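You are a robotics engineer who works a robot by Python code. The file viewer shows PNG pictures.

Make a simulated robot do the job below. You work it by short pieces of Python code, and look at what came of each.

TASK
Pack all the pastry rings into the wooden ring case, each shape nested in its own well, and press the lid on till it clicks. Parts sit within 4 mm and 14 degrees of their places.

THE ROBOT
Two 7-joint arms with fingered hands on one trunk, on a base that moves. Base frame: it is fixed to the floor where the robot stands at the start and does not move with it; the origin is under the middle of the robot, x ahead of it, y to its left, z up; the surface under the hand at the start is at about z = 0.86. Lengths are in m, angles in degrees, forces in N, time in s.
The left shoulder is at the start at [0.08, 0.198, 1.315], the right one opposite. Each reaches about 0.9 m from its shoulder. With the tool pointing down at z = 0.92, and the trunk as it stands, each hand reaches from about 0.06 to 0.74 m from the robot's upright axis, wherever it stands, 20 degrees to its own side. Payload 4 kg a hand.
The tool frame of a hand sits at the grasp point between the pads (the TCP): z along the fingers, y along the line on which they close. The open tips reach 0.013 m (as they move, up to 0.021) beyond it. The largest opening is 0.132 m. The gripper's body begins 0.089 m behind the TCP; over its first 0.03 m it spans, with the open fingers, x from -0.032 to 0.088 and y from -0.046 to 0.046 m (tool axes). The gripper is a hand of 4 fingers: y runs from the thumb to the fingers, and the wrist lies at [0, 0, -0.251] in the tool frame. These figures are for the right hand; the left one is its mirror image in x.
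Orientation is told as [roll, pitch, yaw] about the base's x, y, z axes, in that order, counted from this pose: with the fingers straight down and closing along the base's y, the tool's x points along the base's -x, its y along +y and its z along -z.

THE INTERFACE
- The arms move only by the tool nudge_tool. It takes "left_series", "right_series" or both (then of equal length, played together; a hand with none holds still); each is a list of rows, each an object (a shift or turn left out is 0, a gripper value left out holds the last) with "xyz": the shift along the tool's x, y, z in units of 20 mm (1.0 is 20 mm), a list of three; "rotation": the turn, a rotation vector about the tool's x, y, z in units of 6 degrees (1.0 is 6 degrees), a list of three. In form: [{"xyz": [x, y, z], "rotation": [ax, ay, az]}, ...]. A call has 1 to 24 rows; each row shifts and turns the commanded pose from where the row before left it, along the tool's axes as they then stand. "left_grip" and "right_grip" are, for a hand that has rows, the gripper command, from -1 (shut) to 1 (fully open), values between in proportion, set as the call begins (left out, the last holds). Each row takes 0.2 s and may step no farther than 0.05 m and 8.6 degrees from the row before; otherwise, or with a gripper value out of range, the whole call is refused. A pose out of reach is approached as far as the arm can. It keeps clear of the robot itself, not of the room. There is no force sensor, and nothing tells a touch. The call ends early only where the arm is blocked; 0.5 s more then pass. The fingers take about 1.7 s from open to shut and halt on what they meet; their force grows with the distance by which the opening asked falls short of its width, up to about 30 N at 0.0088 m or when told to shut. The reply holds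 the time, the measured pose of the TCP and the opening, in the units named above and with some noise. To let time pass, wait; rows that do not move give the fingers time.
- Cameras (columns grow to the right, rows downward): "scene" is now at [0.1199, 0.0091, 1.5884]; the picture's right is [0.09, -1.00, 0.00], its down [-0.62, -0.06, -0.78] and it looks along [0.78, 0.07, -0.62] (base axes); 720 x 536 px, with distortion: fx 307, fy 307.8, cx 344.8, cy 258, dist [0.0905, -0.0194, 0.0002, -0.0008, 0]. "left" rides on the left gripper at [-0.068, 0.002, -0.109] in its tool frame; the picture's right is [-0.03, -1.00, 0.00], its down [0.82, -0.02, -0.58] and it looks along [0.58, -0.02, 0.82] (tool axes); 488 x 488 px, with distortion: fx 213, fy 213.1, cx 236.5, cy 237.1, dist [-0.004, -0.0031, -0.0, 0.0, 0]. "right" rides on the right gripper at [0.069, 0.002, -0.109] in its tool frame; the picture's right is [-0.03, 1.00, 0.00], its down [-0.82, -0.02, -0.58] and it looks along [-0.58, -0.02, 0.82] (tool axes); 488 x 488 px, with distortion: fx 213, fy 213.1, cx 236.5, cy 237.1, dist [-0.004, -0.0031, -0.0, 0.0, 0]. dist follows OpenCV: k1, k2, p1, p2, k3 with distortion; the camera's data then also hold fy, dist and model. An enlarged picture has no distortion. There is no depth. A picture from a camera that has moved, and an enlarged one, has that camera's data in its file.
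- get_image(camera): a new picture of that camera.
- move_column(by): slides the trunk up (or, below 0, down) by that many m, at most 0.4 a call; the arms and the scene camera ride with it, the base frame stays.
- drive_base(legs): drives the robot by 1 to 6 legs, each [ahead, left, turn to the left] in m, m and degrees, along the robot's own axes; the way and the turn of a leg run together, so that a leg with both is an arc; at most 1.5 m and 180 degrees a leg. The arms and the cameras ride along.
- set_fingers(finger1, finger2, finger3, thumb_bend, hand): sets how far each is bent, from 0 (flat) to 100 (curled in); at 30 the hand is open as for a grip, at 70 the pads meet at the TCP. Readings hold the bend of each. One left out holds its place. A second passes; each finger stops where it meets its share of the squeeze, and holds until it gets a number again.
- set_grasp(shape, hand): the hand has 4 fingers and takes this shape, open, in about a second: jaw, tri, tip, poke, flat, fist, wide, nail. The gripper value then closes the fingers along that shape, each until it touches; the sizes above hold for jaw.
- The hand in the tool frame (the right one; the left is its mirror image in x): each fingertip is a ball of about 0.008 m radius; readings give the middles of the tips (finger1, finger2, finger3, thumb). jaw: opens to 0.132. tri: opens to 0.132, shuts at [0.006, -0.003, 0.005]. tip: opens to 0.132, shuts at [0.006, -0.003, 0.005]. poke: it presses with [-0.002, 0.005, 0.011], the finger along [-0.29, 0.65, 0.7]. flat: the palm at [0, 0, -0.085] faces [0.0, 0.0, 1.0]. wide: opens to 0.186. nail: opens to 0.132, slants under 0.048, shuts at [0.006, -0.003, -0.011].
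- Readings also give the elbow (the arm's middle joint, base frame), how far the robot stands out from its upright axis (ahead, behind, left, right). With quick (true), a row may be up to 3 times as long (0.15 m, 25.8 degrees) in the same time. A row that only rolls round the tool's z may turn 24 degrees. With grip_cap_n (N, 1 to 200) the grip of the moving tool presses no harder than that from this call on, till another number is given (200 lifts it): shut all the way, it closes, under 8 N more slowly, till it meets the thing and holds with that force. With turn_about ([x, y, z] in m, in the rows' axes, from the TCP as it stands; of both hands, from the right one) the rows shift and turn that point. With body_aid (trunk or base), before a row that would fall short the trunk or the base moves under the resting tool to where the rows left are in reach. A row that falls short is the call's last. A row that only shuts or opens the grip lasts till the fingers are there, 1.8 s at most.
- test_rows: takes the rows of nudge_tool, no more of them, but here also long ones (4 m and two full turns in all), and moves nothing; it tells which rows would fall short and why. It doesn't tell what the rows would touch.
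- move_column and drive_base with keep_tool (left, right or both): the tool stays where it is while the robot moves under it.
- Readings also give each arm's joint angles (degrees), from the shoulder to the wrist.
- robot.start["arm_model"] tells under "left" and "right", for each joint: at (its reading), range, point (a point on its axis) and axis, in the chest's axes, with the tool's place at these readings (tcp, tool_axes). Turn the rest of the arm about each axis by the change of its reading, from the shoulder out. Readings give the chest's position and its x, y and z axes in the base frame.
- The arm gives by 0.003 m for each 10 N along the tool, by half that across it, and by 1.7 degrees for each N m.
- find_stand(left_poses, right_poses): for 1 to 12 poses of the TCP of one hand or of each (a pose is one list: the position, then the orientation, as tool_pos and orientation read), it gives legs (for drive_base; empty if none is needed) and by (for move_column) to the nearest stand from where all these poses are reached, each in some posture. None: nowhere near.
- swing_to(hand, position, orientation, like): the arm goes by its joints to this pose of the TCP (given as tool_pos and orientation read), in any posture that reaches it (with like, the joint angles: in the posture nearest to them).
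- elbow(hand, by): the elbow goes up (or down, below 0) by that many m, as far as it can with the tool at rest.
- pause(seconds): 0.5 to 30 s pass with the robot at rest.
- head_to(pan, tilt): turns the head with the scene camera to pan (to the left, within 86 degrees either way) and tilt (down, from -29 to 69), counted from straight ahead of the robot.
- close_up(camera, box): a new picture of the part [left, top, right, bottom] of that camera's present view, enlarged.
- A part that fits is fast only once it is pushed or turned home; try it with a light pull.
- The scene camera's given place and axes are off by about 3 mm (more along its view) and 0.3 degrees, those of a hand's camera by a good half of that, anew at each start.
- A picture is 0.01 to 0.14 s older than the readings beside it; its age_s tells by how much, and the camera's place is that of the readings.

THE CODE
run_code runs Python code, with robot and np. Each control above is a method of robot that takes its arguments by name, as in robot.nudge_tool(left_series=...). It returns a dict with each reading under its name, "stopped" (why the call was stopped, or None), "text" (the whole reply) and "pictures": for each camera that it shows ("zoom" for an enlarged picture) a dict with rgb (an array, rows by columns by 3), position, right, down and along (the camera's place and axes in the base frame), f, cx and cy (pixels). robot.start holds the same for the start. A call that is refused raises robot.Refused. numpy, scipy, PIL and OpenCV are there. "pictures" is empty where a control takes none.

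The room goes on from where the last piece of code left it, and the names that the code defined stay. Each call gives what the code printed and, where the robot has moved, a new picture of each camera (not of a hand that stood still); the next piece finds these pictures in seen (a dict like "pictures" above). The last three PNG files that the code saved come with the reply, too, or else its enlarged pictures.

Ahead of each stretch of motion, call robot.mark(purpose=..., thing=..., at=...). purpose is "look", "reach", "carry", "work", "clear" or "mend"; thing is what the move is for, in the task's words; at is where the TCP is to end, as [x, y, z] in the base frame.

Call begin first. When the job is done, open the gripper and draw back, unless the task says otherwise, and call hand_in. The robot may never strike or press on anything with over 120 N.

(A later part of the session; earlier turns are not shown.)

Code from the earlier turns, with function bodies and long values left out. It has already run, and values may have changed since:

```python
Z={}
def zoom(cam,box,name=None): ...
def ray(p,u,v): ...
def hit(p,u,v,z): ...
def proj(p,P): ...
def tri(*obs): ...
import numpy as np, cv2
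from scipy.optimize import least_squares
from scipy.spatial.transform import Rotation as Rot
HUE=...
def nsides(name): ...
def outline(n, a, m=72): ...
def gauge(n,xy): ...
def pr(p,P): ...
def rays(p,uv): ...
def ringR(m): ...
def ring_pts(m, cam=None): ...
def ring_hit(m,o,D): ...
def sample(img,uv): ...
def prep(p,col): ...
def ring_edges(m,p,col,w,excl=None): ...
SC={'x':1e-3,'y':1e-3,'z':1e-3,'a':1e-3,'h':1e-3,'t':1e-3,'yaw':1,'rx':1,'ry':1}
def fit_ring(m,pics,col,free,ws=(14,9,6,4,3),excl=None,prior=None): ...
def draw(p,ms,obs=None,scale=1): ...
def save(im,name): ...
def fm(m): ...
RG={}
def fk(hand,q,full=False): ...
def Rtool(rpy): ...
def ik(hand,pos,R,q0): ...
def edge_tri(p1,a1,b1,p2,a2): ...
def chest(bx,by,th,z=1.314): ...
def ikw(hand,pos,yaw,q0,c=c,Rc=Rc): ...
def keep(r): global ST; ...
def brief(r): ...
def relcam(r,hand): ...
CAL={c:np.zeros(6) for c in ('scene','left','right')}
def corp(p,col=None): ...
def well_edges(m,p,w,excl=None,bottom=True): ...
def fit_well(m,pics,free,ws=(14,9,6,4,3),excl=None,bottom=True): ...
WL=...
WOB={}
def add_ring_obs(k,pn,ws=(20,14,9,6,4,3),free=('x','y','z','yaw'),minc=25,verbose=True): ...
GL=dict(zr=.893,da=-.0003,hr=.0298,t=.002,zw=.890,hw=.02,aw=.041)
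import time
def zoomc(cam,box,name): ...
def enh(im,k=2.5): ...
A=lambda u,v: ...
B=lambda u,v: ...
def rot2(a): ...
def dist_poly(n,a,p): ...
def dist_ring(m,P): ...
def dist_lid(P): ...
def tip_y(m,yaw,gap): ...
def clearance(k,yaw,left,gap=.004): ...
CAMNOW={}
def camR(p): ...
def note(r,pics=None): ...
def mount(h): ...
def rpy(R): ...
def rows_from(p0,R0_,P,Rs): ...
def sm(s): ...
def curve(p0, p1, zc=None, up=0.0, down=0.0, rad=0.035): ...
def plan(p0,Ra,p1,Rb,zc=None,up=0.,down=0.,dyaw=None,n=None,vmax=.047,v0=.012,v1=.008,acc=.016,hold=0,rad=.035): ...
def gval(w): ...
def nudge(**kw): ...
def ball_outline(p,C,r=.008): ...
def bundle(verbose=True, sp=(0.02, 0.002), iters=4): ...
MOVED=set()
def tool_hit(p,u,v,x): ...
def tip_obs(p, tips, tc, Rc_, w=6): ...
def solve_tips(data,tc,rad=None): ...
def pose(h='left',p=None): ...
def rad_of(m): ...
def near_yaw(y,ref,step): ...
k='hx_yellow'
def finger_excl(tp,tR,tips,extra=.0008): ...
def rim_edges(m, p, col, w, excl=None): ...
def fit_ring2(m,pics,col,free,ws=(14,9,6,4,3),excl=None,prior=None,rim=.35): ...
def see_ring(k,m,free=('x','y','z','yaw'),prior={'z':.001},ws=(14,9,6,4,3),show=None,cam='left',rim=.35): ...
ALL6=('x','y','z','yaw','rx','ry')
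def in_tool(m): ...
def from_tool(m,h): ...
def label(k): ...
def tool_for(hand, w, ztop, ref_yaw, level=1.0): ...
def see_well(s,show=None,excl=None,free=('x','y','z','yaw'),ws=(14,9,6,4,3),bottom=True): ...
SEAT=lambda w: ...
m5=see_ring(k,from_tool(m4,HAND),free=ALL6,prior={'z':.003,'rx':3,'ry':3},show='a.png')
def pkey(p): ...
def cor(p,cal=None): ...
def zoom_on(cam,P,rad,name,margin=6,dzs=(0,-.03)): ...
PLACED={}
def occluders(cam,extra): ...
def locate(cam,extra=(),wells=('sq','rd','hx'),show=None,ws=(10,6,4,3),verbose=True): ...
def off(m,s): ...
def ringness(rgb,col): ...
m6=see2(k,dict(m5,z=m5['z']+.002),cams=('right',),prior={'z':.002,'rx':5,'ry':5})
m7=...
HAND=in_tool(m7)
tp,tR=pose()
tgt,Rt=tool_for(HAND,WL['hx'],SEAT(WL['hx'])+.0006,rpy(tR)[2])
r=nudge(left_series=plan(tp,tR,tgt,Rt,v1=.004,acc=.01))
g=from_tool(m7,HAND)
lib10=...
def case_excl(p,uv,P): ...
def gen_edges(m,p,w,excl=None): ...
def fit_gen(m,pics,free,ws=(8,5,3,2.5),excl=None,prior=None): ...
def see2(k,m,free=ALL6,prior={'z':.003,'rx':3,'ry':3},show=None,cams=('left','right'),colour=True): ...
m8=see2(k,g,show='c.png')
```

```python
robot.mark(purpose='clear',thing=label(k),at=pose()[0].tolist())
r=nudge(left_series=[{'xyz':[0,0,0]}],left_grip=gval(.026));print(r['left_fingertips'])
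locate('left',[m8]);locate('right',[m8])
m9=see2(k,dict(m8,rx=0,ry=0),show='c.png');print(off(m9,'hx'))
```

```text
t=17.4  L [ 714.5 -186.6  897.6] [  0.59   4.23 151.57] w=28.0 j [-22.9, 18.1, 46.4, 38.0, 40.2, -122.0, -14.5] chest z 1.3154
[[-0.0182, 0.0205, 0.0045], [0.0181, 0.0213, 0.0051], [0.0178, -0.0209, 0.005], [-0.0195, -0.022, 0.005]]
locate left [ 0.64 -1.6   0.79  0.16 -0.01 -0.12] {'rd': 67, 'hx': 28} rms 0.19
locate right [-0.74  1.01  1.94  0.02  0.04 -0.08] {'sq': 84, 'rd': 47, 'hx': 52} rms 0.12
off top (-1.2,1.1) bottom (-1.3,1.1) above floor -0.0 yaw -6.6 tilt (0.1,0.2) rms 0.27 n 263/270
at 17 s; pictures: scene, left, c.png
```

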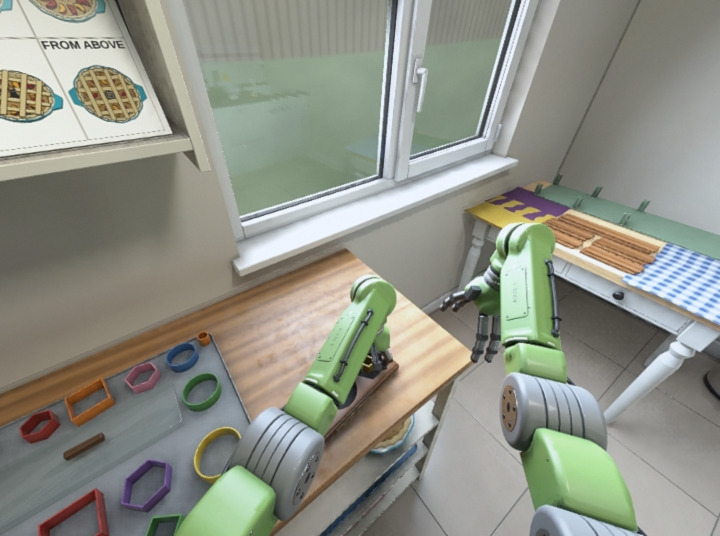

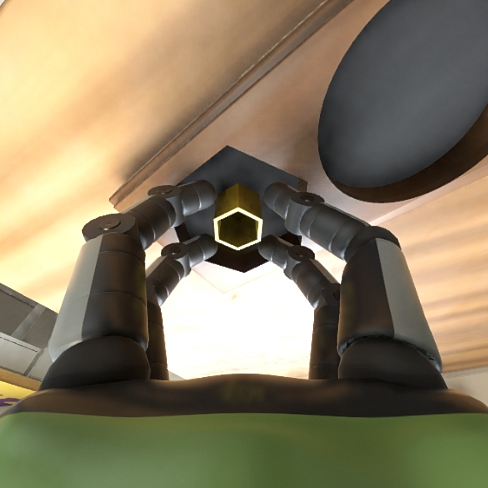

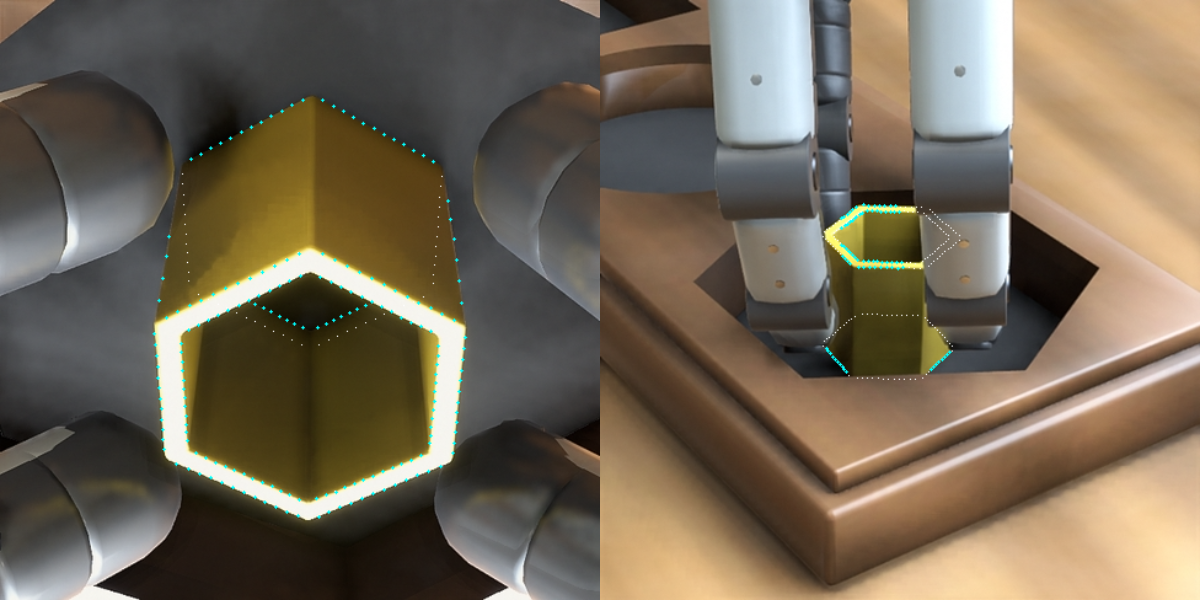

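```python
PLACED[k]=dict(m9,rx=0,ry=0)
lib11=r'''
def clearance(k,yaw,left,gap=.004,d=.005):
    m=RG[k];y0=tip_y(m,yaw,0);y1=tip_y(m,yaw,gap);P=[];rr=[]
    for y in (y0,(y0+y1)/2,y1):
        sl=np.radians(np.interp(y,[.01,.028,.05,.074],[45,39,20,-10]))
        for s in np.linspace(0,.02,9):
            hz=s*np.cos(sl)-d
            for sx in(-1,1):
                for sy in(-1,1): P.append([sx*.018,sy*(y+s*np.sin(sl))]);rr.append(hz)
    P=np.array(P)@rot2(yaw).T+[m['x'],m['y']];hz=np.array(rr)
    f=lambda dd,dz:(np.hypot(np.clip(dd,0,None),np.clip(hz+dz,0,None))-.008).min()
    c=[(f(dist_ring(RG[j],P),0),j) for j in left if j!=k]+[(f(dist_lid(P),.0075),'lid')]
    return min(c)+(y0,y1)
def reach(k,yaw,gap=.005,d=.006,zc=.94,hold=0,dyaw=None,hover=0.,grip=None,up=.018):
    global CUR
    m=RG[k];left=[j for j in RG if j not in MOVED];c=clearance(k,yaw,left,gap,d);print(k,'clearance %.1f to %s, contact %.1f open %.1f'%(c[0]*1e3,c[1],(c[2]-.008)*2e3,(c[3]-.008)*2e3))
    CUR=dict(k=k,yaw=yaw,d=d,wc=(c[2]-.008)*2,wo=(c[3]-.008)*2)
    tp,tR=pose();tgt=np.array([m['x'],m['y'],m['z']-d+.005+hover])
    rows=plan(tp,tR,tgt,Rtool([0,0,yaw]),zc=zc,up=up,down=max(.002,.021-hover),hold=hold,dyaw=dyaw,v1=.005)
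    t=robot.test_rows(left_series=rows)['text'];assert t.startswith('every row'),t
    robot.mark(purpose='reach',thing=label(k),at=(tgt-[0,0,hover]).tolist())
    r=nudge(left_series=rows,left_grip=gval(grip or CUR['wo']));assert not r['stopped']
    return check_grasp()
def check_grasp():
    k=CUR['k'];mm=see_ring(k,RG[k],prior={'z':.002},show='a.png',ws=(20,14,9,6,4,3));CUR['m']=mm;h=in_tool(mm)
    st=360/mm['n'] if mm['n'] else 360;e=(rpy(pose()[1])[2]-CUR['yaw']-(mm['yaw']-RG[k]['yaw'])+180)%360-180
    print('ring in tool',(h[0]*1000).round(1),'yaw err %.1f'%e,'rms %.2f n %d/%d'%(mm['rms'],mm['cnt'],mm['of']));return h[0]
def adjust_grasp():
    mm=CUR['m'];tp,tR=pose();tgt=np.array([mm['x'],mm['y'],mm['z']-CUR['d']+.005])
    nudge(left_series=plan(tp,tR,tgt,Rtool([0,0,CUR['yaw']+mm['yaw']-RG[CUR['k']]['yaw']]),v1=.005));return check_grasp()
def close(cap=3,short=.005):
    k=CUR['k'];r=nudge(left_series=[{'xyz':[0,0,0]}],left_grip=gval(max(0,CUR['wc']-short)),grip_cap_n=cap);print('tips',(np.array(r['left_fingertips'])[:,1:]*1000).ravel())
    mm=see2(k,dict(CUR['m'],rx=0,ry=0),cams=('left',),prior={'z':.001,'rx':1,'ry':1},show='a.png');CUR['m']=mm;CUR['hand']=in_tool(mm);MOVED.add(k)
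    print('held',(CUR['hand'][0]*1000).round(1),fm(mm))
def look_held(show='c.png',cams=('left','right')):
    k=CUR['k'];g=from_tool(CUR['m'],CUR['hand']);locate('left',[g]);locate('right',[g]);g=from_tool(CUR['m'],CUR['hand'])
    mm=see2(k,g,show=show,cams=cams);CUR['m']=mm;CUR['hand']=in_tool(mm);print(k,off(mm,k[:2]),'in tool',(CUR['hand'][0]*1000).round(1));return mm
def goal(k):
    return CUR.get('goal') or WL[k[:2]]
def carry(ref_yaw,above=.036,dyaw=None,zc=.955):
    k=CUR['k'];w=goal(k);tp,tR=pose();tgt,Rt=tool_for(CUR['hand'],w,SEAT(w)+above,ref_yaw,level=0)
    rows=plan(tp,tR,tgt,Rt,zc=zc,up=.033,down=.003,dyaw=dyaw,v0=.008)
    t=robot.test_rows(left_series=rows)['text'];assert t.startswith('every row'),t
    robot.mark(purpose='carry',thing=label(k),at=(tgt-[0,0,above]).tolist())
    r=nudge(left_series=rows);assert not r['stopped'];print('tips',(np.array(r['left_fingertips'])[:,1:]*1000).ravel())
    return look_held()
def lower(above=.0006,level=1.):
    k=CUR['k'];w=goal(k);tp,tR=pose();tgt,Rt=tool_for(CUR['hand'],w,SEAT(w)+above,rpy(tR)[2],level=level)
    if tp[2]-tgt[2]>.02:
        # sideways and turning first, while the ring is still above the nest
        n=7;fz=np.array([.03,.12,.33,.6,.82,.95,1]);fs=np.array([.6,1,1,1,1,1,1]);rv=Rot.from_matrix(tR.T@Rt).as_rotvec()
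        P=[np.r_[tp[:2]+(tgt-tp)[:2]*b,tp[2]+(tgt-tp)[2]*a] for a,b in zip(fz,fs)];rows=rows_from(tp,tR,P,[tR@Rot.from_rotvec(rv*b).as_matrix() for b in fs])
    else: rows=plan(tp,tR,tgt,Rt,v0=.005,v1=.004,acc=.01)
    r=nudge(left_series=rows);return look_held()
def release(w):
    k=CUR['k'];robot.mark(purpose='clear',thing=label(k),at=pose()[0].tolist())
    r=nudge(left_series=[{'xyz':[0,0,0]}],left_grip=gval(w));return settle()
def settle():
    k=CUR['k'];g=dict(CUR['m'],rx=0,ry=0,z=SEAT(WL[k[:2]]));locate('left',[g]);locate('right',[g])
    mm=see2(k,g,show='c.png',prior={'z':.002,'rx':1,'ry':1});PLACED[k]=mm;print('PLACED',k,off(mm,k[:2]));return mm
'''
open('lib11.py','w').write(lib11); exec(lib11)
h=reach('sq_purple',RG['sq_purple']['yaw']+45-270,gap=.0055)
```

```text
sq_purple clearance 6.6 to rd_yellow, contact 9.8 open 25.4
t=20.7  L [644.4 135.8 893.2] [  0.31   0.02 139.83] w=24.6 j [0.5, -54.5, 72.3, 93.0, 57.1, -143.6, -34.6] chest z 1.3154
ring in tool [0.4 0.3 3.2] yaw err -0.8 rms 0.46 n 73/200
at 21 s; pictures: scene, left, a.png
```

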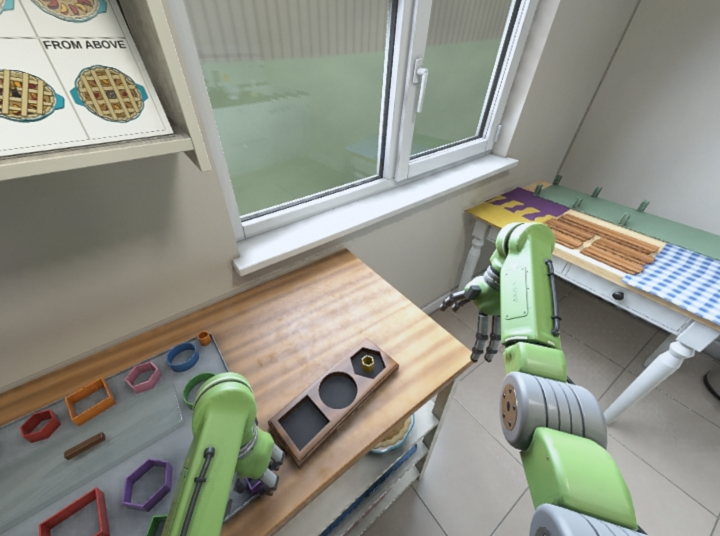

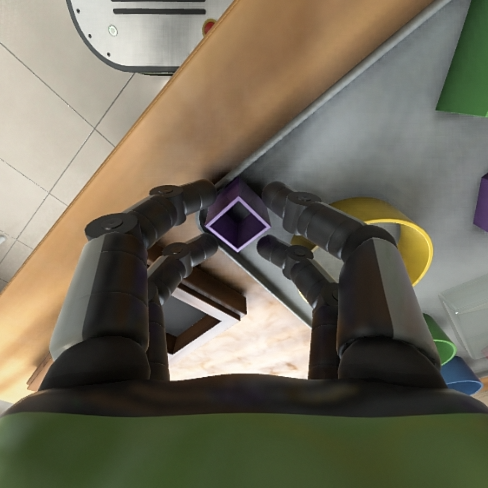

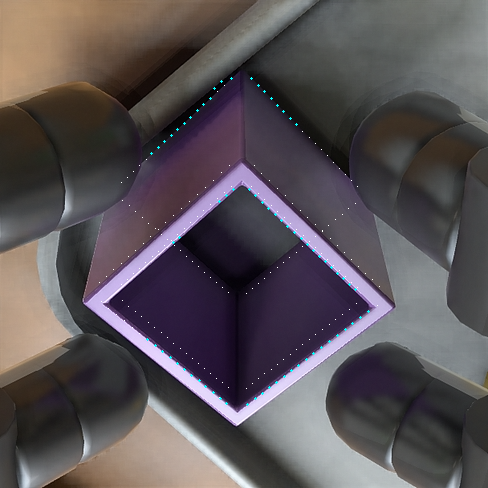

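```python
lib12=r'''
def coarse(m,ps,ex,span=(4,4,3,10),top=3):
    pre=[]
    for p in ps:
        prep(p,None)
        if 'gx' not in p:
            b=cv2.GaussianBlur(p['lab'],(0,0),1.2)*np.array([1,.7,.7],np.float32);p['gx']=cv2.Sobel(b,cv2.CV_32F,1,0)/8;p['gy']=cv2.Sobel(b,cv2.CV_32F,0,1)/8
        P,T,K=ring_pts(m,p['position']);uv=pr(p,P);t=pr(p,P+T*1e-4)-uv;t/=np.linalg.norm(t,axis=1,keepdims=True)+1e-12;nr=np.c_[t[:,1],-t[:,0]];o=p['position']
        A=ring_hit(m,o,rays(p,uv+nr*.6));B=ring_hit(m,o,rays(p,uv-nr*.6));ok=((A!=B)|(K==0)|(K==2))&~ex(p,uv,P)
        pre.append((p,P[ok]-[m['x'],m['y'],m['z']],nr[ok]))
    g=[np.arange(-s,s+.01,st) for s,st in zip(span[:3],(.5,.5,1))];D=np.array(np.meshgrid(*g,indexing='ij')).reshape(3,-1).T*1e-3
    out=[]
    for dy in (np.arange(-span[3],span[3]+.01,2.) if m['n'] else [0]):
        Rz=Rot.from_euler('z',dy,degrees=True).as_matrix();S=np.zeros(len(D))
        for p,P,nr in pre:
            if not len(P): continue
            X=(P@Rz.T+[m['x'],m['y'],m['z']])[None]+D[:,None];uv=np.round(pr(p,X.reshape(-1,3))).astype(int).reshape(len(D),-1,2);H,W=p['rgb'].shape[:2]
            u=uv[...,0].clip(0,W-1);v=uv[...,1].clip(0,H-1);G=np.linalg.norm(p['gx'][v,u]*nr[None,:,0:1]+p['gy'][v,u]*nr[None,:,1:2],axis=2);S+=np.sqrt(np.minimum(G,6)).sum(1)
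        for i in np.argsort(-S)[:12]: out.append((S[i],D[i],dy))
    out.sort(key=lambda t:-t[0]);res=[]
    for s,d,dy in out:
        if all(np.abs(d-e).max()>.0011 or abs(dy-f)>4 for e,f in res): res.append((d,dy))
        if len(res)>=top: break
    return [dict(m,x=m['x']+d[0],y=m['y']+d[1],z=m['z']+d[2],yaw=m['yaw']+dy) for d,dy in res]
def see2(k,m,free=ALL6,prior={'z':.003,'rx':3,'ry':3},show=None,cams=('left','right'),span=(3,3,3,8)):
    ps=[corp(zoom_on(c,[m['x'],m['y'],m['z']],rad_of(m)+.006,'tmp_'+c),k[3:]) for c in cams];tp,tR=pose()
    fe=finger_excl(tp,tR,ST['left_fingertips']);others=[q for j,q in PLACED.items() if j!=k]
    def ex(p,uv,P):
        e=fe(p,uv,P)|case_excl(p,uv,P)
        if p['cam']=='left': e|=((P-p['position'])@p['down'])/((P-p['position'])@p['along'])>.6
        for q in others:
            if np.hypot(q['x']-m['x'],q['y']-m['y'])>.15: continue
            for lo,hi in ((-9,q['z']-.02),(q['z']-.02,q['z']-.01),(q['z']-.01,q['z']-.003)):
                g=(P[:,2]>=lo)&(P[:,2]<hi)&~e
                if g.any(): e[g]|=ring_hit(dict(q,h=min(q['h'],q['z']-P[g,2].mean())),p['position'],rays(p,uv[g]))
        return e
    c=[fit_gen(m,ps,list(free),ws=(10,7,5,3,2.5),excl=ex,prior=prior)]
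    if c[0][0]['cnt']<.9*c[0][0]['of']:
        for m1 in coarse(m,ps,ex,span): c.append(fit_gen(m1,ps,list(free),ws=(6,4,3,2.5),excl=ex,prior=prior))
    mm,obs=max(c,key=lambda t:t[0]['cnt']/max(t[0]['of'],1))
    if show: save(np.hstack([cv2.resize(draw(p,[mm],obs)[::-1,::-1] if p['cam']=='right' else draw(p,[mm],obs),(520,520)) for p in ps]),show)
    return mm
def check_grasp():
    k=CUR['k'];mm=see2(k,RG[k],free=('x','y','z','yaw'),prior={'z':.002},show='a.png',cams=('left',),span=(4,4,3,4));CUR['m']=mm;h=in_tool(mm)
    e=(rpy(pose()[1])[2]-CUR['yaw']-(mm['yaw']-RG[k]['yaw'])+180)%360-180
    print('ring in tool',(h[0]*1000).round(1),'yaw err %.1f'%e,'rms %.2f n %d/%d'%(mm['rms'],mm['cnt'],mm['of']));return h[0]
'''
open('lib12.py','w').write(lib12); exec(lib12)
t0=time.time();h=check_grasp();print(time.time()-t0)
```

```text
ring in tool [-1.5  0.5 -2.6] yaw err -0.3 rms 0.64 n 120/201
2.6420204639434814
at 21 s; pictures: a.png
```

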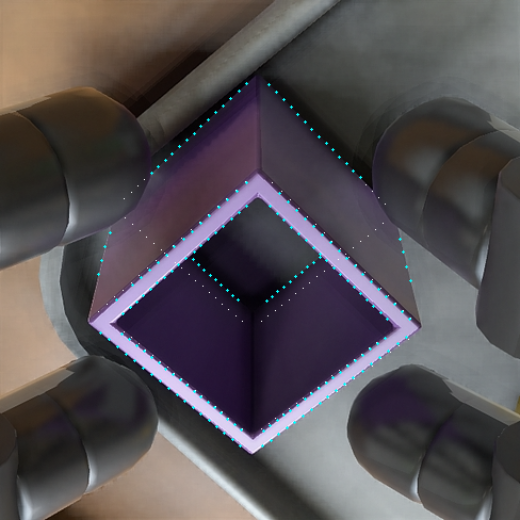

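```python
close()
```

```text
t=21.7  L [644.4 135.8 893.2] [  0.31   0.02 139.83] w=8.0 j [0.5, -54.5, 72.3, 93.1, 57.1, -143.6, -34.6] chest z 1.3154
tips [ 10.7   5.2  12.    5.6 -11.8   4.6 -10.6   4.8]
held [ 0.4 -0.5 -3.2] x=645.1 y=136.0 z=896.4 a=13.9 h=29.7 t=2.1 yaw=6.0 rx=-1.3 ry=1.4 rms=0.79 n=98/172
at 22 s; pictures: scene, left, a.png
```

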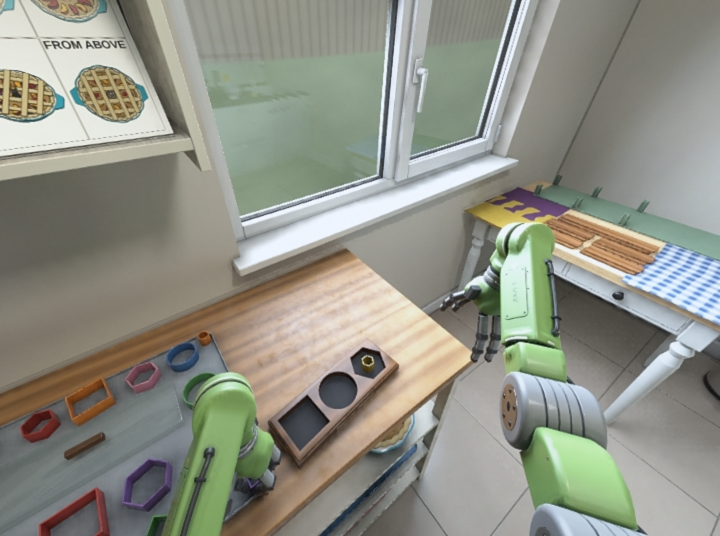

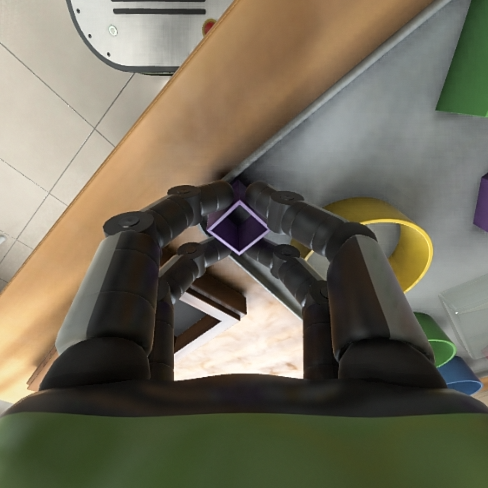

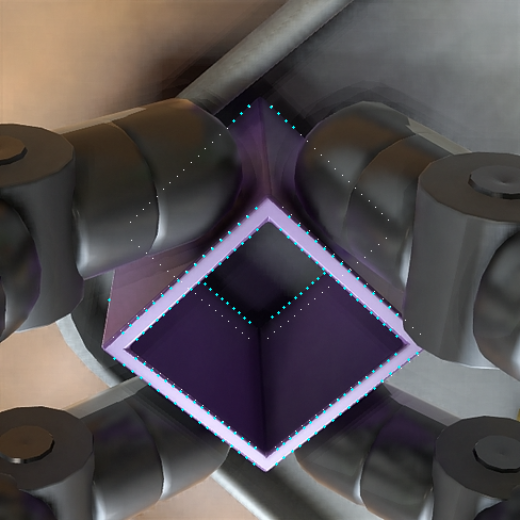

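```python
mm=carry(-215,above=.03,zc=.945)
```

```text
t=23.6  L [681.9  13.8 927.2] [ -0.04  -0.11 143.06] w=5.1 j [-11.1, -32.2, 83.2, 61.5, 59.8, -147.5, -16.7] chest z 1.3147
tips [ 6.9  3.1  8.   3.8 -9.   3.5 -9.2  3.7]
locate left [ 1.09  0.3   0.17 -0.01  0.06 -0.05] {'sq': 33, 'rd': 0, 'hx': 0} rms 0.12
locate right [-0.07  1.11  1.71  0.03  0.06  0.04] {'sq': 83, 'rd': 92, 'hx': 91} rms 0.14
sq_purple off top (1.9,0.2) bottom (2.0,0.5) above floor 30.6 yaw -1.2 tilt (0.5,-0.2) rms 0.84 n 146/233 in tool [ 1.  -0.3 -2.5]
at 24 s; pictures: scene, left, c.png
```

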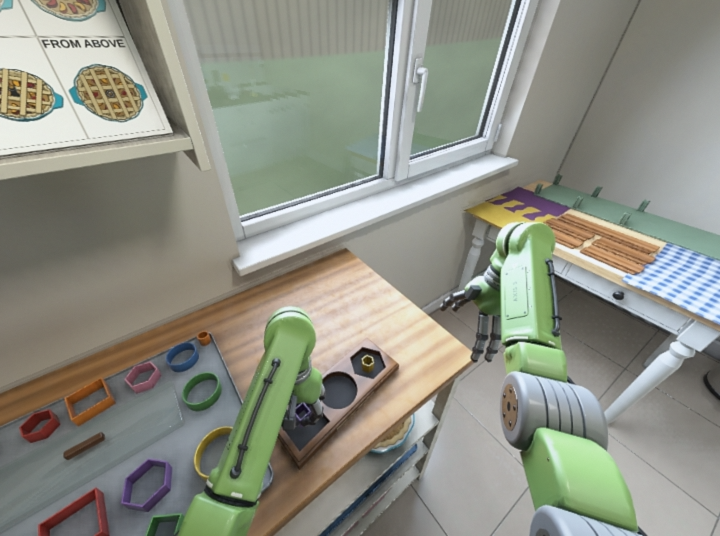

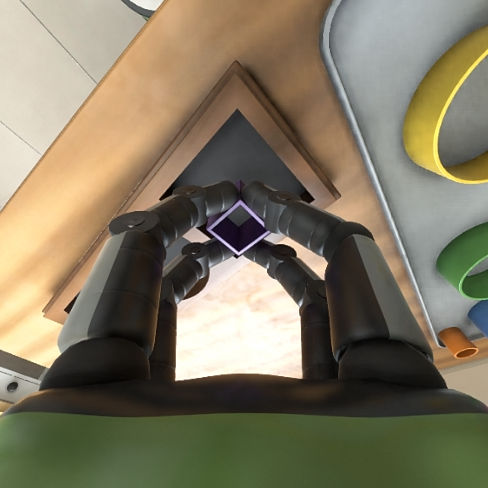

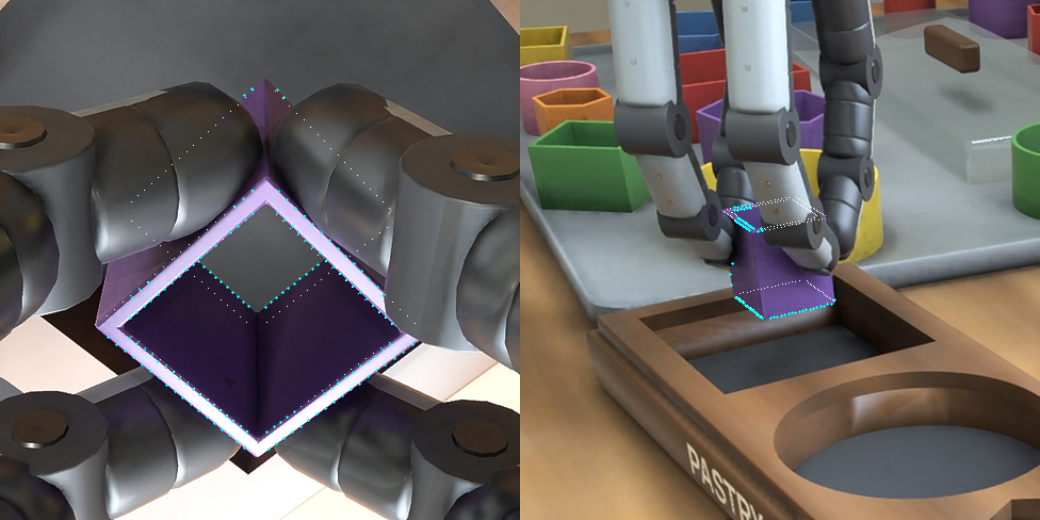

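```python
mm=lower()
```

```text
t=25.3  L [679.7  13.4 897.3] [  0.55   0.11 144.4 ] w=5.2 j [-11.2, -31.2, 76.5, 64.4, 55.2, -141.0, -20.2] chest z 1.3147
locate left [ 0.43 -0.26  1.41  0.08 -0.02  0.06] {'sq': 26, 'rd': 6, 'hx': 0} rms 0.21
locate right [0.09 1.15 1.63 0.05 0.04 0.03] {'sq': 52, 'rd': 94, 'hx': 89} rms 0.12
sq_purple off top (-1.3,-0.4) bottom (-1.1,-0.1) above floor 0.2 yaw -0.6 tilt (0.5,-0.3) rms 0.47 n 150/198 in tool [ 0.2 -0.4 -3.4]
at 25 s; pictures: scene, left, c.png
```

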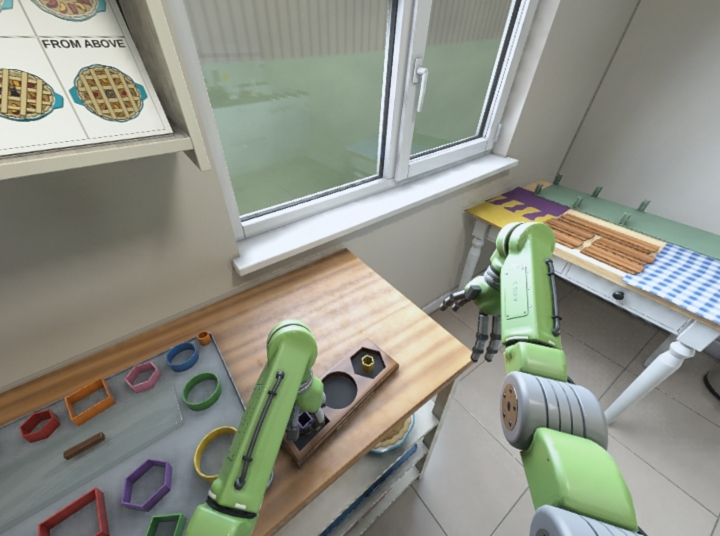

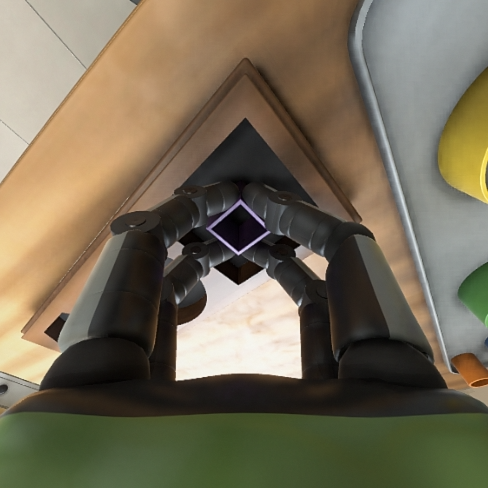

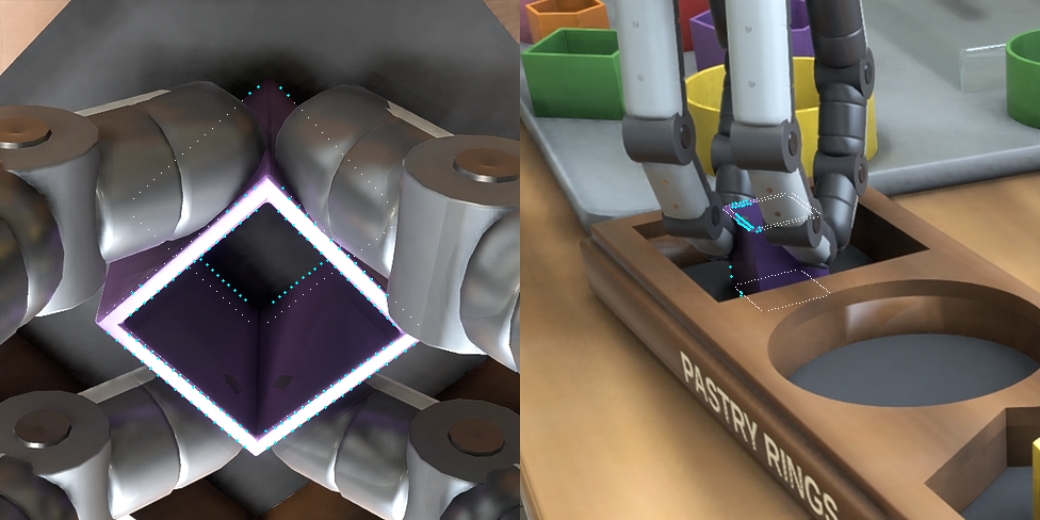

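```python
mm=release(.024)
left=[j for j in RG if j not in MOVED]
for y in range(-270,-80,10): print(y,[round(v*1000,1) if not isinstance(v,str) else v for v in clearance('rd_orange',y,left,.0045,.006)],end=' | ')
```

```text
t=26.7  L [679.7  13.4 897.4] [  0.55   0.14 144.43] w=23.6 j [-11.2, -31.2, 76.6, 64.4, 55.1, -141.0, -20.2] chest z 1.3147
locate left [ 0.37 -0.13  1.29  0.08  0.04  0.09] {'sq': 33, 'rd': 34, 'hx': 0} rms 0.18
locate right [0.16 1.16 1.61 0.04 0.04 0.03] {'sq': 48, 'rd': 96, 'hx': 91} rms 0.15
PLACED sq_purple off top (-1.1,-0.3) bottom (-1.3,-0.3) above floor -0.1 yaw 2.1 tilt (0.1,0.2) rms 0.57 n 187/243
-270 [np.float64(-0.8), 'rd_blue', np.float64(12.4), np.float64(19.3)] | -260 [np.float64(3.0), 'rd_blue', np.float64(12.4), np.float64(19.3)] | -250 [np.float64(5.5), 'rd_blue', np.float64(12.4), np.float64(19.3)] | -240 [np.float64(5.9), 'rd_blue', np.float64(12.4), np.float64(19.3)] | -230 [np.float64(3.4), 'rd_blue', np.float64(12.4), np.float64(19.3)] | -220 [np.float64(-0.3), 'rd_blue', np.float64(12.4), np.float64(19.3)] | -210 [np.float64(-4.0), 'rd_blue', np.float64(12.4), np.float64(19.3)] | -200 [np.float64(-6.3), 'rd_blue', np.float64(12.4), np.float64(19.3)] | -190 [np.float64(-6.8), 'rd_blue', np.float64(12.4), np.float64(19.3)] | -180 [np.float64(-6.4), 'rd_blue', np.float64(12.4), np.float64(19.3)] | -170 [np.float64(-4.7), 'rd_blue', np.float64(12.4), np.float64(19.3)] | -160 [np.float64(-1.8), 'rd_blue', np.float64(12.4), np.float64(19.3)] | -150 [np.float64(-1.3), 'rd_blue', np.float64(12.4), np.float64(19.3)] | -140 [np.float64(-4.2), 'rd_blue', np.float64(12.4), np.float64(19.3)] | -130 [np.float64(-6.3), 'rd_blue', np.float64(12.4), np.float64(19.3)] | -120 [np.float64(-6.8), 'rd_blue', np.float64(12.4), np.float64(19.3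)] | -110 [np.float64(-6.4), 'rd_blue', np.float64(12.4), np.float64(19.3)] | -100 [np.float64(-4.5), 'rd_blue', np.float64(12.4), np.float64(19.3)] | -90 [np.float64(-0.8), 'rd_blue', np.float64(12.4), np.float64(19.3)] |
at 27 s; pictures: scene, left, c.png
```

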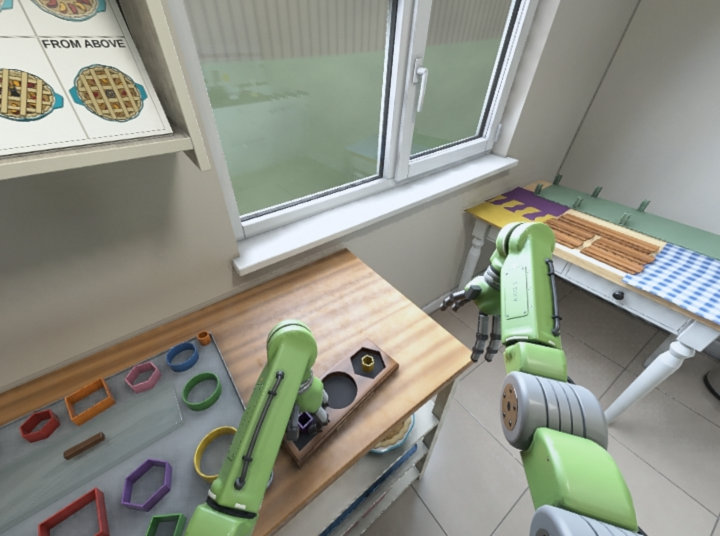

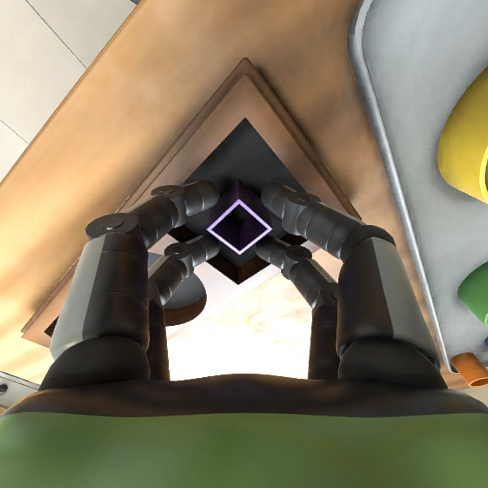

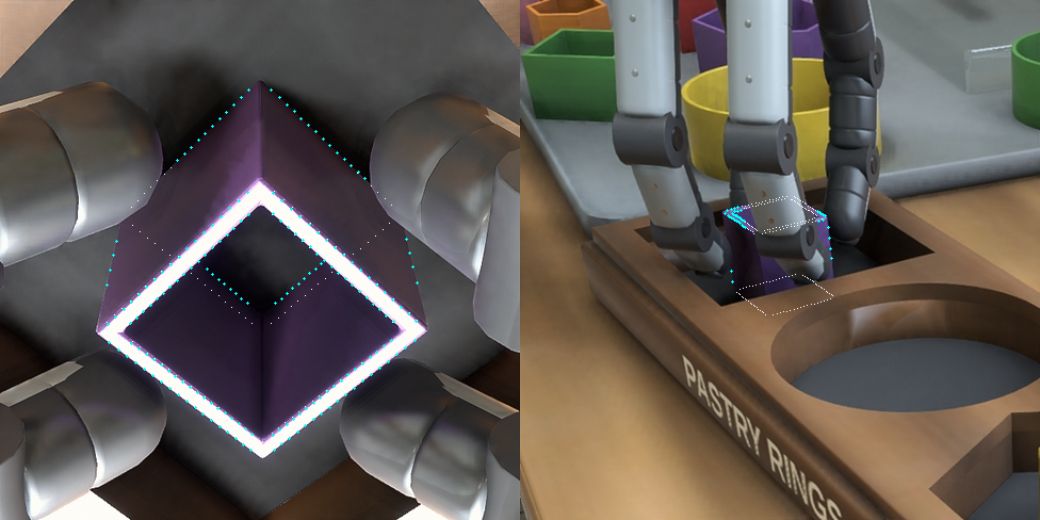

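```python
h=reach('rd_orange',-244,gap=.005,zc=.935)
```

```text
rd_orange clearance 7.0 to rd_blue, contact 8.8 open 23.8
t=29.7  L [1036.4  138.   894. ] [  0.1   -0.06 116.09] w=23.7 j [24.5, 49.4, 14.1, 30.3, 38.1, -114.9, -101.0] chest z 1.314
ring in tool [ 2.   1.7 -1.8] yaw err 0.1 rms 0.58 n 152/202
at 30 s; pictures: scene, left, a.png
```

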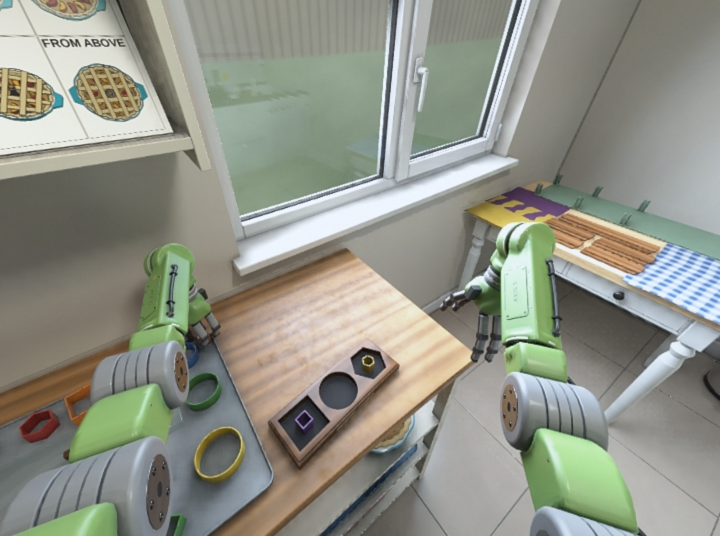

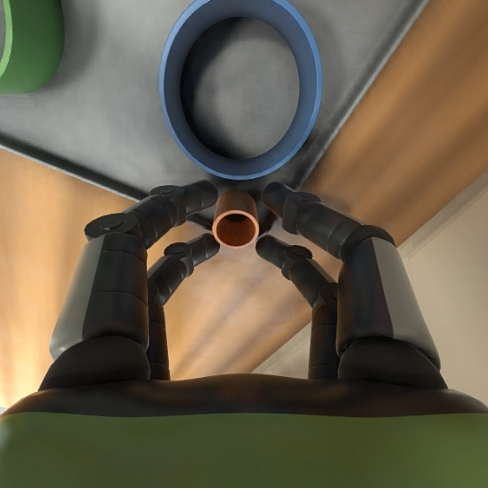

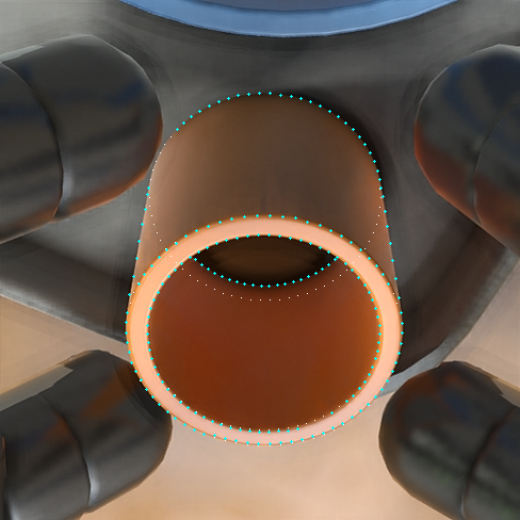

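```python
def close(cap=3,short=.005,centre=True):
    k=CUR['k'];h=in_tool(CUR['m'])[0];d=h-[0,0,.005-CUR['d']];d[2]=d[2] if abs(d[2])>.001 else 0
    rows=([{'xyz':(d/.02).round(4).tolist()}] if centre and np.abs(d).max()>.0012 else [])+[{'xyz':[0,0,0]}]
    r=nudge(left_series=rows,left_grip=gval(max(0,CUR['wc']-short)),grip_cap_n=cap);print('tips',(np.array(r['left_fingertips'])[:,1:]*1000).ravel())
    mm=see2(k,dict(CUR['m'],rx=0,ry=0),cams=('left',),prior={'z':.001,'rx':1,'ry':1},show='a.png');CUR['m']=mm;CUR['hand']=in_tool(mm);MOVED.add(k)
    print('held',(CUR['hand'][0]*1000).round(1),fm(mm))
close(short=.0045)
```

```text
t=31.3  L [1034.   135.   894.9] [ -0.09   0.24 116.13] w=6.3 j [24.2, 48.0, 15.4, 31.2, 38.7, -115.7, -100.2] chest z 1.314
tips [ 8.7  4.9  8.7  4.8 -8.3  4.5 -9.8  5. ]
held [ 0.4 -0.3 -2.6] x=1034.5 y=134.7 z=897.6 a=13.9 h=29.7 t=2.1 yaw=0.0 rx=0.4 ry=-0.0 rms=0.50 n=126/168
at 31 s; pictures: scene, left, a.png
```

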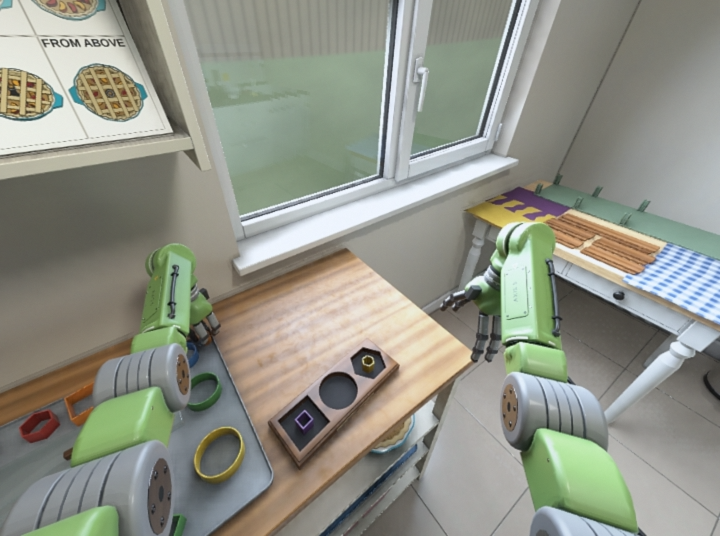

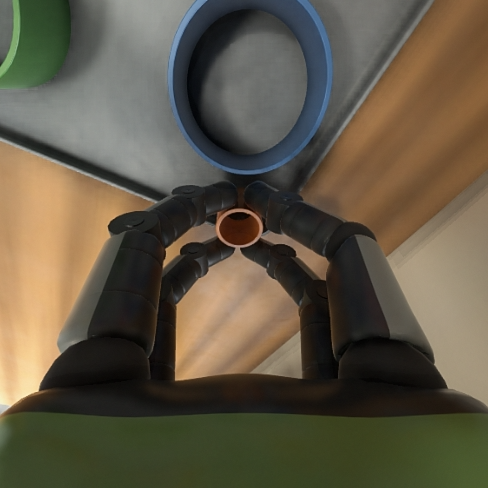

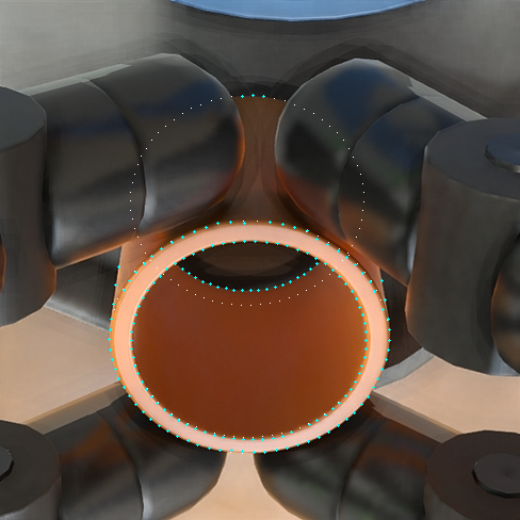

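```python
mm=carry(-205,above=.03,zc=.95)
```

```text
t=34.5  L [695.8 -87.7 927.3] [ -0.18   0.1  154.56] w=5.7 j [-18.2, -7.3, 76.1, 38.9, 51.8, -137.3, -5.9] chest z 1.3153
tips [ 8.2  5.5  8.7  4.8 -9.7  4.5 -8.3  4.2]
locate left [-0.72  1.14  0.96  0.31  0.16 -0.08] {'sq': 105, 'rd': 41, 'hx': 0} rms 0.57
locate right [ 0.05  1.76  1.52  0.01 -0.02  0.05] {'sq': 33, 'rd': 85, 'hx': 90} rms 0.11
rd_orange off top (-1.6,-2.9) bottom (-1.8,-2.3) above floor 30.4 yaw 0.0 tilt (1.1,0.4) rms 0.49 n 245/267 in tool [ 0.6 -0.1 -2.7]
at 35 s; pictures: scene, left, c.png
```

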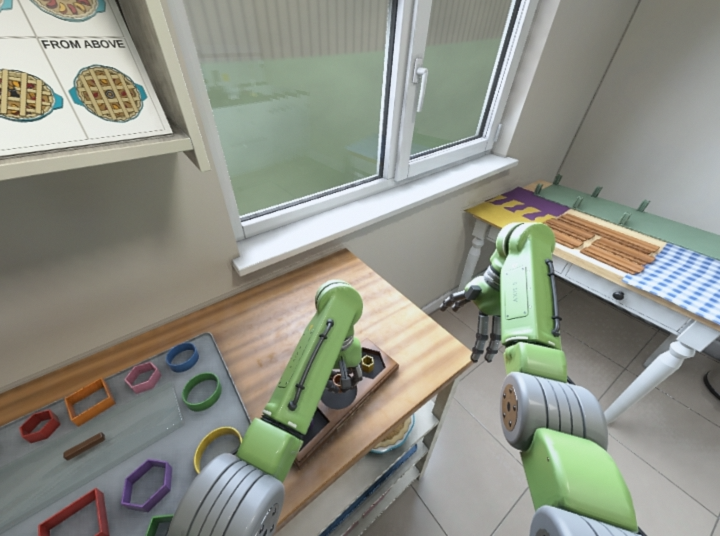

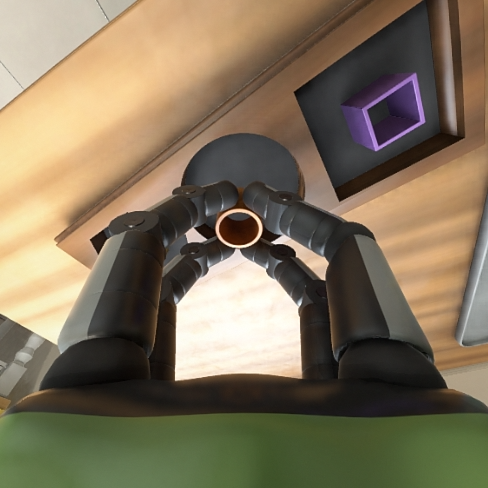

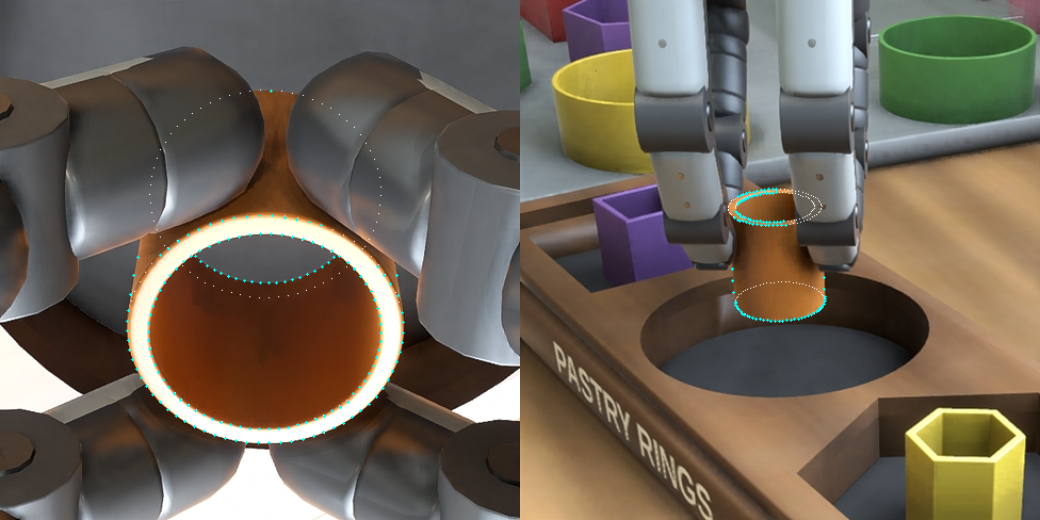

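```python
def bank_wells(cam,tag,extra=()):
    ex=occluders(cam,extra)
    for s in WL:
        p=Z.get('loc_%s_%s'%(cam,s))
        if p is None or (cam=='left' and pkey(p)!=pkey(dict(CAMNOW['left'],cam='left'))): continue
        o=well_edges(WL[s],cor(p),4,ex)
        if len(o[0])>25: n='%s_%s'%(tag,s);Z[n]=p;WOB[(s,n)]=(p,)+o
bank_wells('left','l5',[mm]);bank_wells('right','r5',[mm])
old={s:dict(w) for s,w in WL.items()};bundle(sp=(.9,.08),verbose=False)
for s in WL: print(s,fm(WL[s]),'|',fm(old[s]))
print(CAL,{k:round(float(v)*1000,2) for k,v in GL.items()})
for j,q in PLACED.items():
    for f in ('x','y','z','yaw'): q[f]+=WL[j[:2]][f]-old[j[:2]][f]
CMD={};ERR=[]
_nudge0=robot.nudge_tool
def nudge(**kw):
    if 'p' not in CMD: CMD['p'],CMD['R']=pose()
    for row in kw.get('left_series',[]):
        CMD['p']=CMD['p']+CMD['R']@np.array(row.get('xyz',[0,0,0]))*.02;CMD['R']=CMD['R']@Rot.from_rotvec(np.radians(np.array(row.get('rotation',[0,0,0]))*6.)).as_matrix()
    r=keep(robot.nudge_tool(**kw))
    pics={h:robot.get_image(camera=h)['pictures'][h] for h in ('left','right') if h+'_series' in kw}
    note(r,pics);p,R=pose('left')
    print('t=%.1f'%r['time_s'],'STOPPED '+str(r['stopped']) if r['stopped'] else '','L',(p*1000).round(1),rpy(R).round(2),'w=%.1f'%(r['left_width']*1000),'j7',r['left_joint angles'][6],'| read-cmd',((np.array(r['left_tool_pos'])-CMD['p'])*1000).round(1))
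    return r
mm=look_held();mm=lower();print('located-cmd',(pose()[0]-CMD['p'])*1000)
```

```text
sq x=681.9 y=13.9 z=888.9 a=41.0 h=20.0 t=0.0 yaw=9.5 rms=0.00 n=0/0 | x=682.0 y=14.0 z=889.4 a=40.9 h=19.9 t=0.0 yaw=9.5 rms=0.00 n=0/0
rd x=698.5 y=-85.7 z=888.9 a=46.0 h=20.0 t=0.0 yaw=0.0 rms=0.00 n=0/0 | x=698.6 y=-85.7 z=889.4 a=45.9 h=19.9 t=0.0 yaw=0.0 rms=0.00 n=0/0
hx x=715.4 y=-187.4 z=888.9 a=41.0 h=20.0 t=0.0 yaw=9.5 rms=0.00 n=0/0 | x=715.5 y=-187.3 z=889.4 a=40.9 h=19.9 t=0.0 yaw=9.5 rms=0.00 n=0/0
{'scene': array([-1.7126, -3.0791,  1.7448,  0.2361, -0.0128, -0.0559]), 'left': array([-1.6285, -0.8665, -0.0823, -0.0217,  0.0166,  0.0411]), 'right': array([-1.47  ,  1.1258,  4.6176, -0.0029,  0.0152,  0.0818])} {'zr': 894.75, 'da': -0.1, 'hr': 29.66, 't': 2.13, 'zw': 888.87, 'hw': 20.02, 'aw': 40.97}
locate left [-0.82  0.43  0.67  0.15  0.14  0.  ] {'sq': 105, 'rd': 41, 'hx': 0} rms 0.29
locate right [ 0.33  1.64  0.87  0.07 -0.05  0.06] {'sq': 31, 'rd': 85, 'hx': 90} rms 0.15
rd_orange off top (-1.7,-2.9) bottom (-1.8,-2.4) above floor 30.4 yaw 0.0 tilt (1.0,0.3) rms 0.52 n 240/267 in tool [ 0.6 -0.1 -2.7]
t=36.8  L [698.6 -85.7 896. ] [  0.59   0.48 154.96] w=5.8 j7 -10.5 | read-cmd [ 1.3  1.4 -0.8]
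locate left [ 1.72  0.37  0.01  0.12  0.1  -0.04] {'sq': 79, 'rd': 30, 'hx': 0} rms 0.13
locate right [ 0.06  1.29  0.97  0.03 -0.02  0.07] {'sq': 31, 'rd': 62, 'hx': 90} rms 0.18
rd_orange off top (1.7,1.7) bottom (1.6,1.7) above floor 0.2 yaw 0.0 tilt (0.1,0.3) rms 0.48 n 217/227 in tool [ 0.7 -0.1 -2.6]
located-cmd [ 1.588   1.6814 -0.3784]
at 37 s; pictures: scene, left, c.png
```

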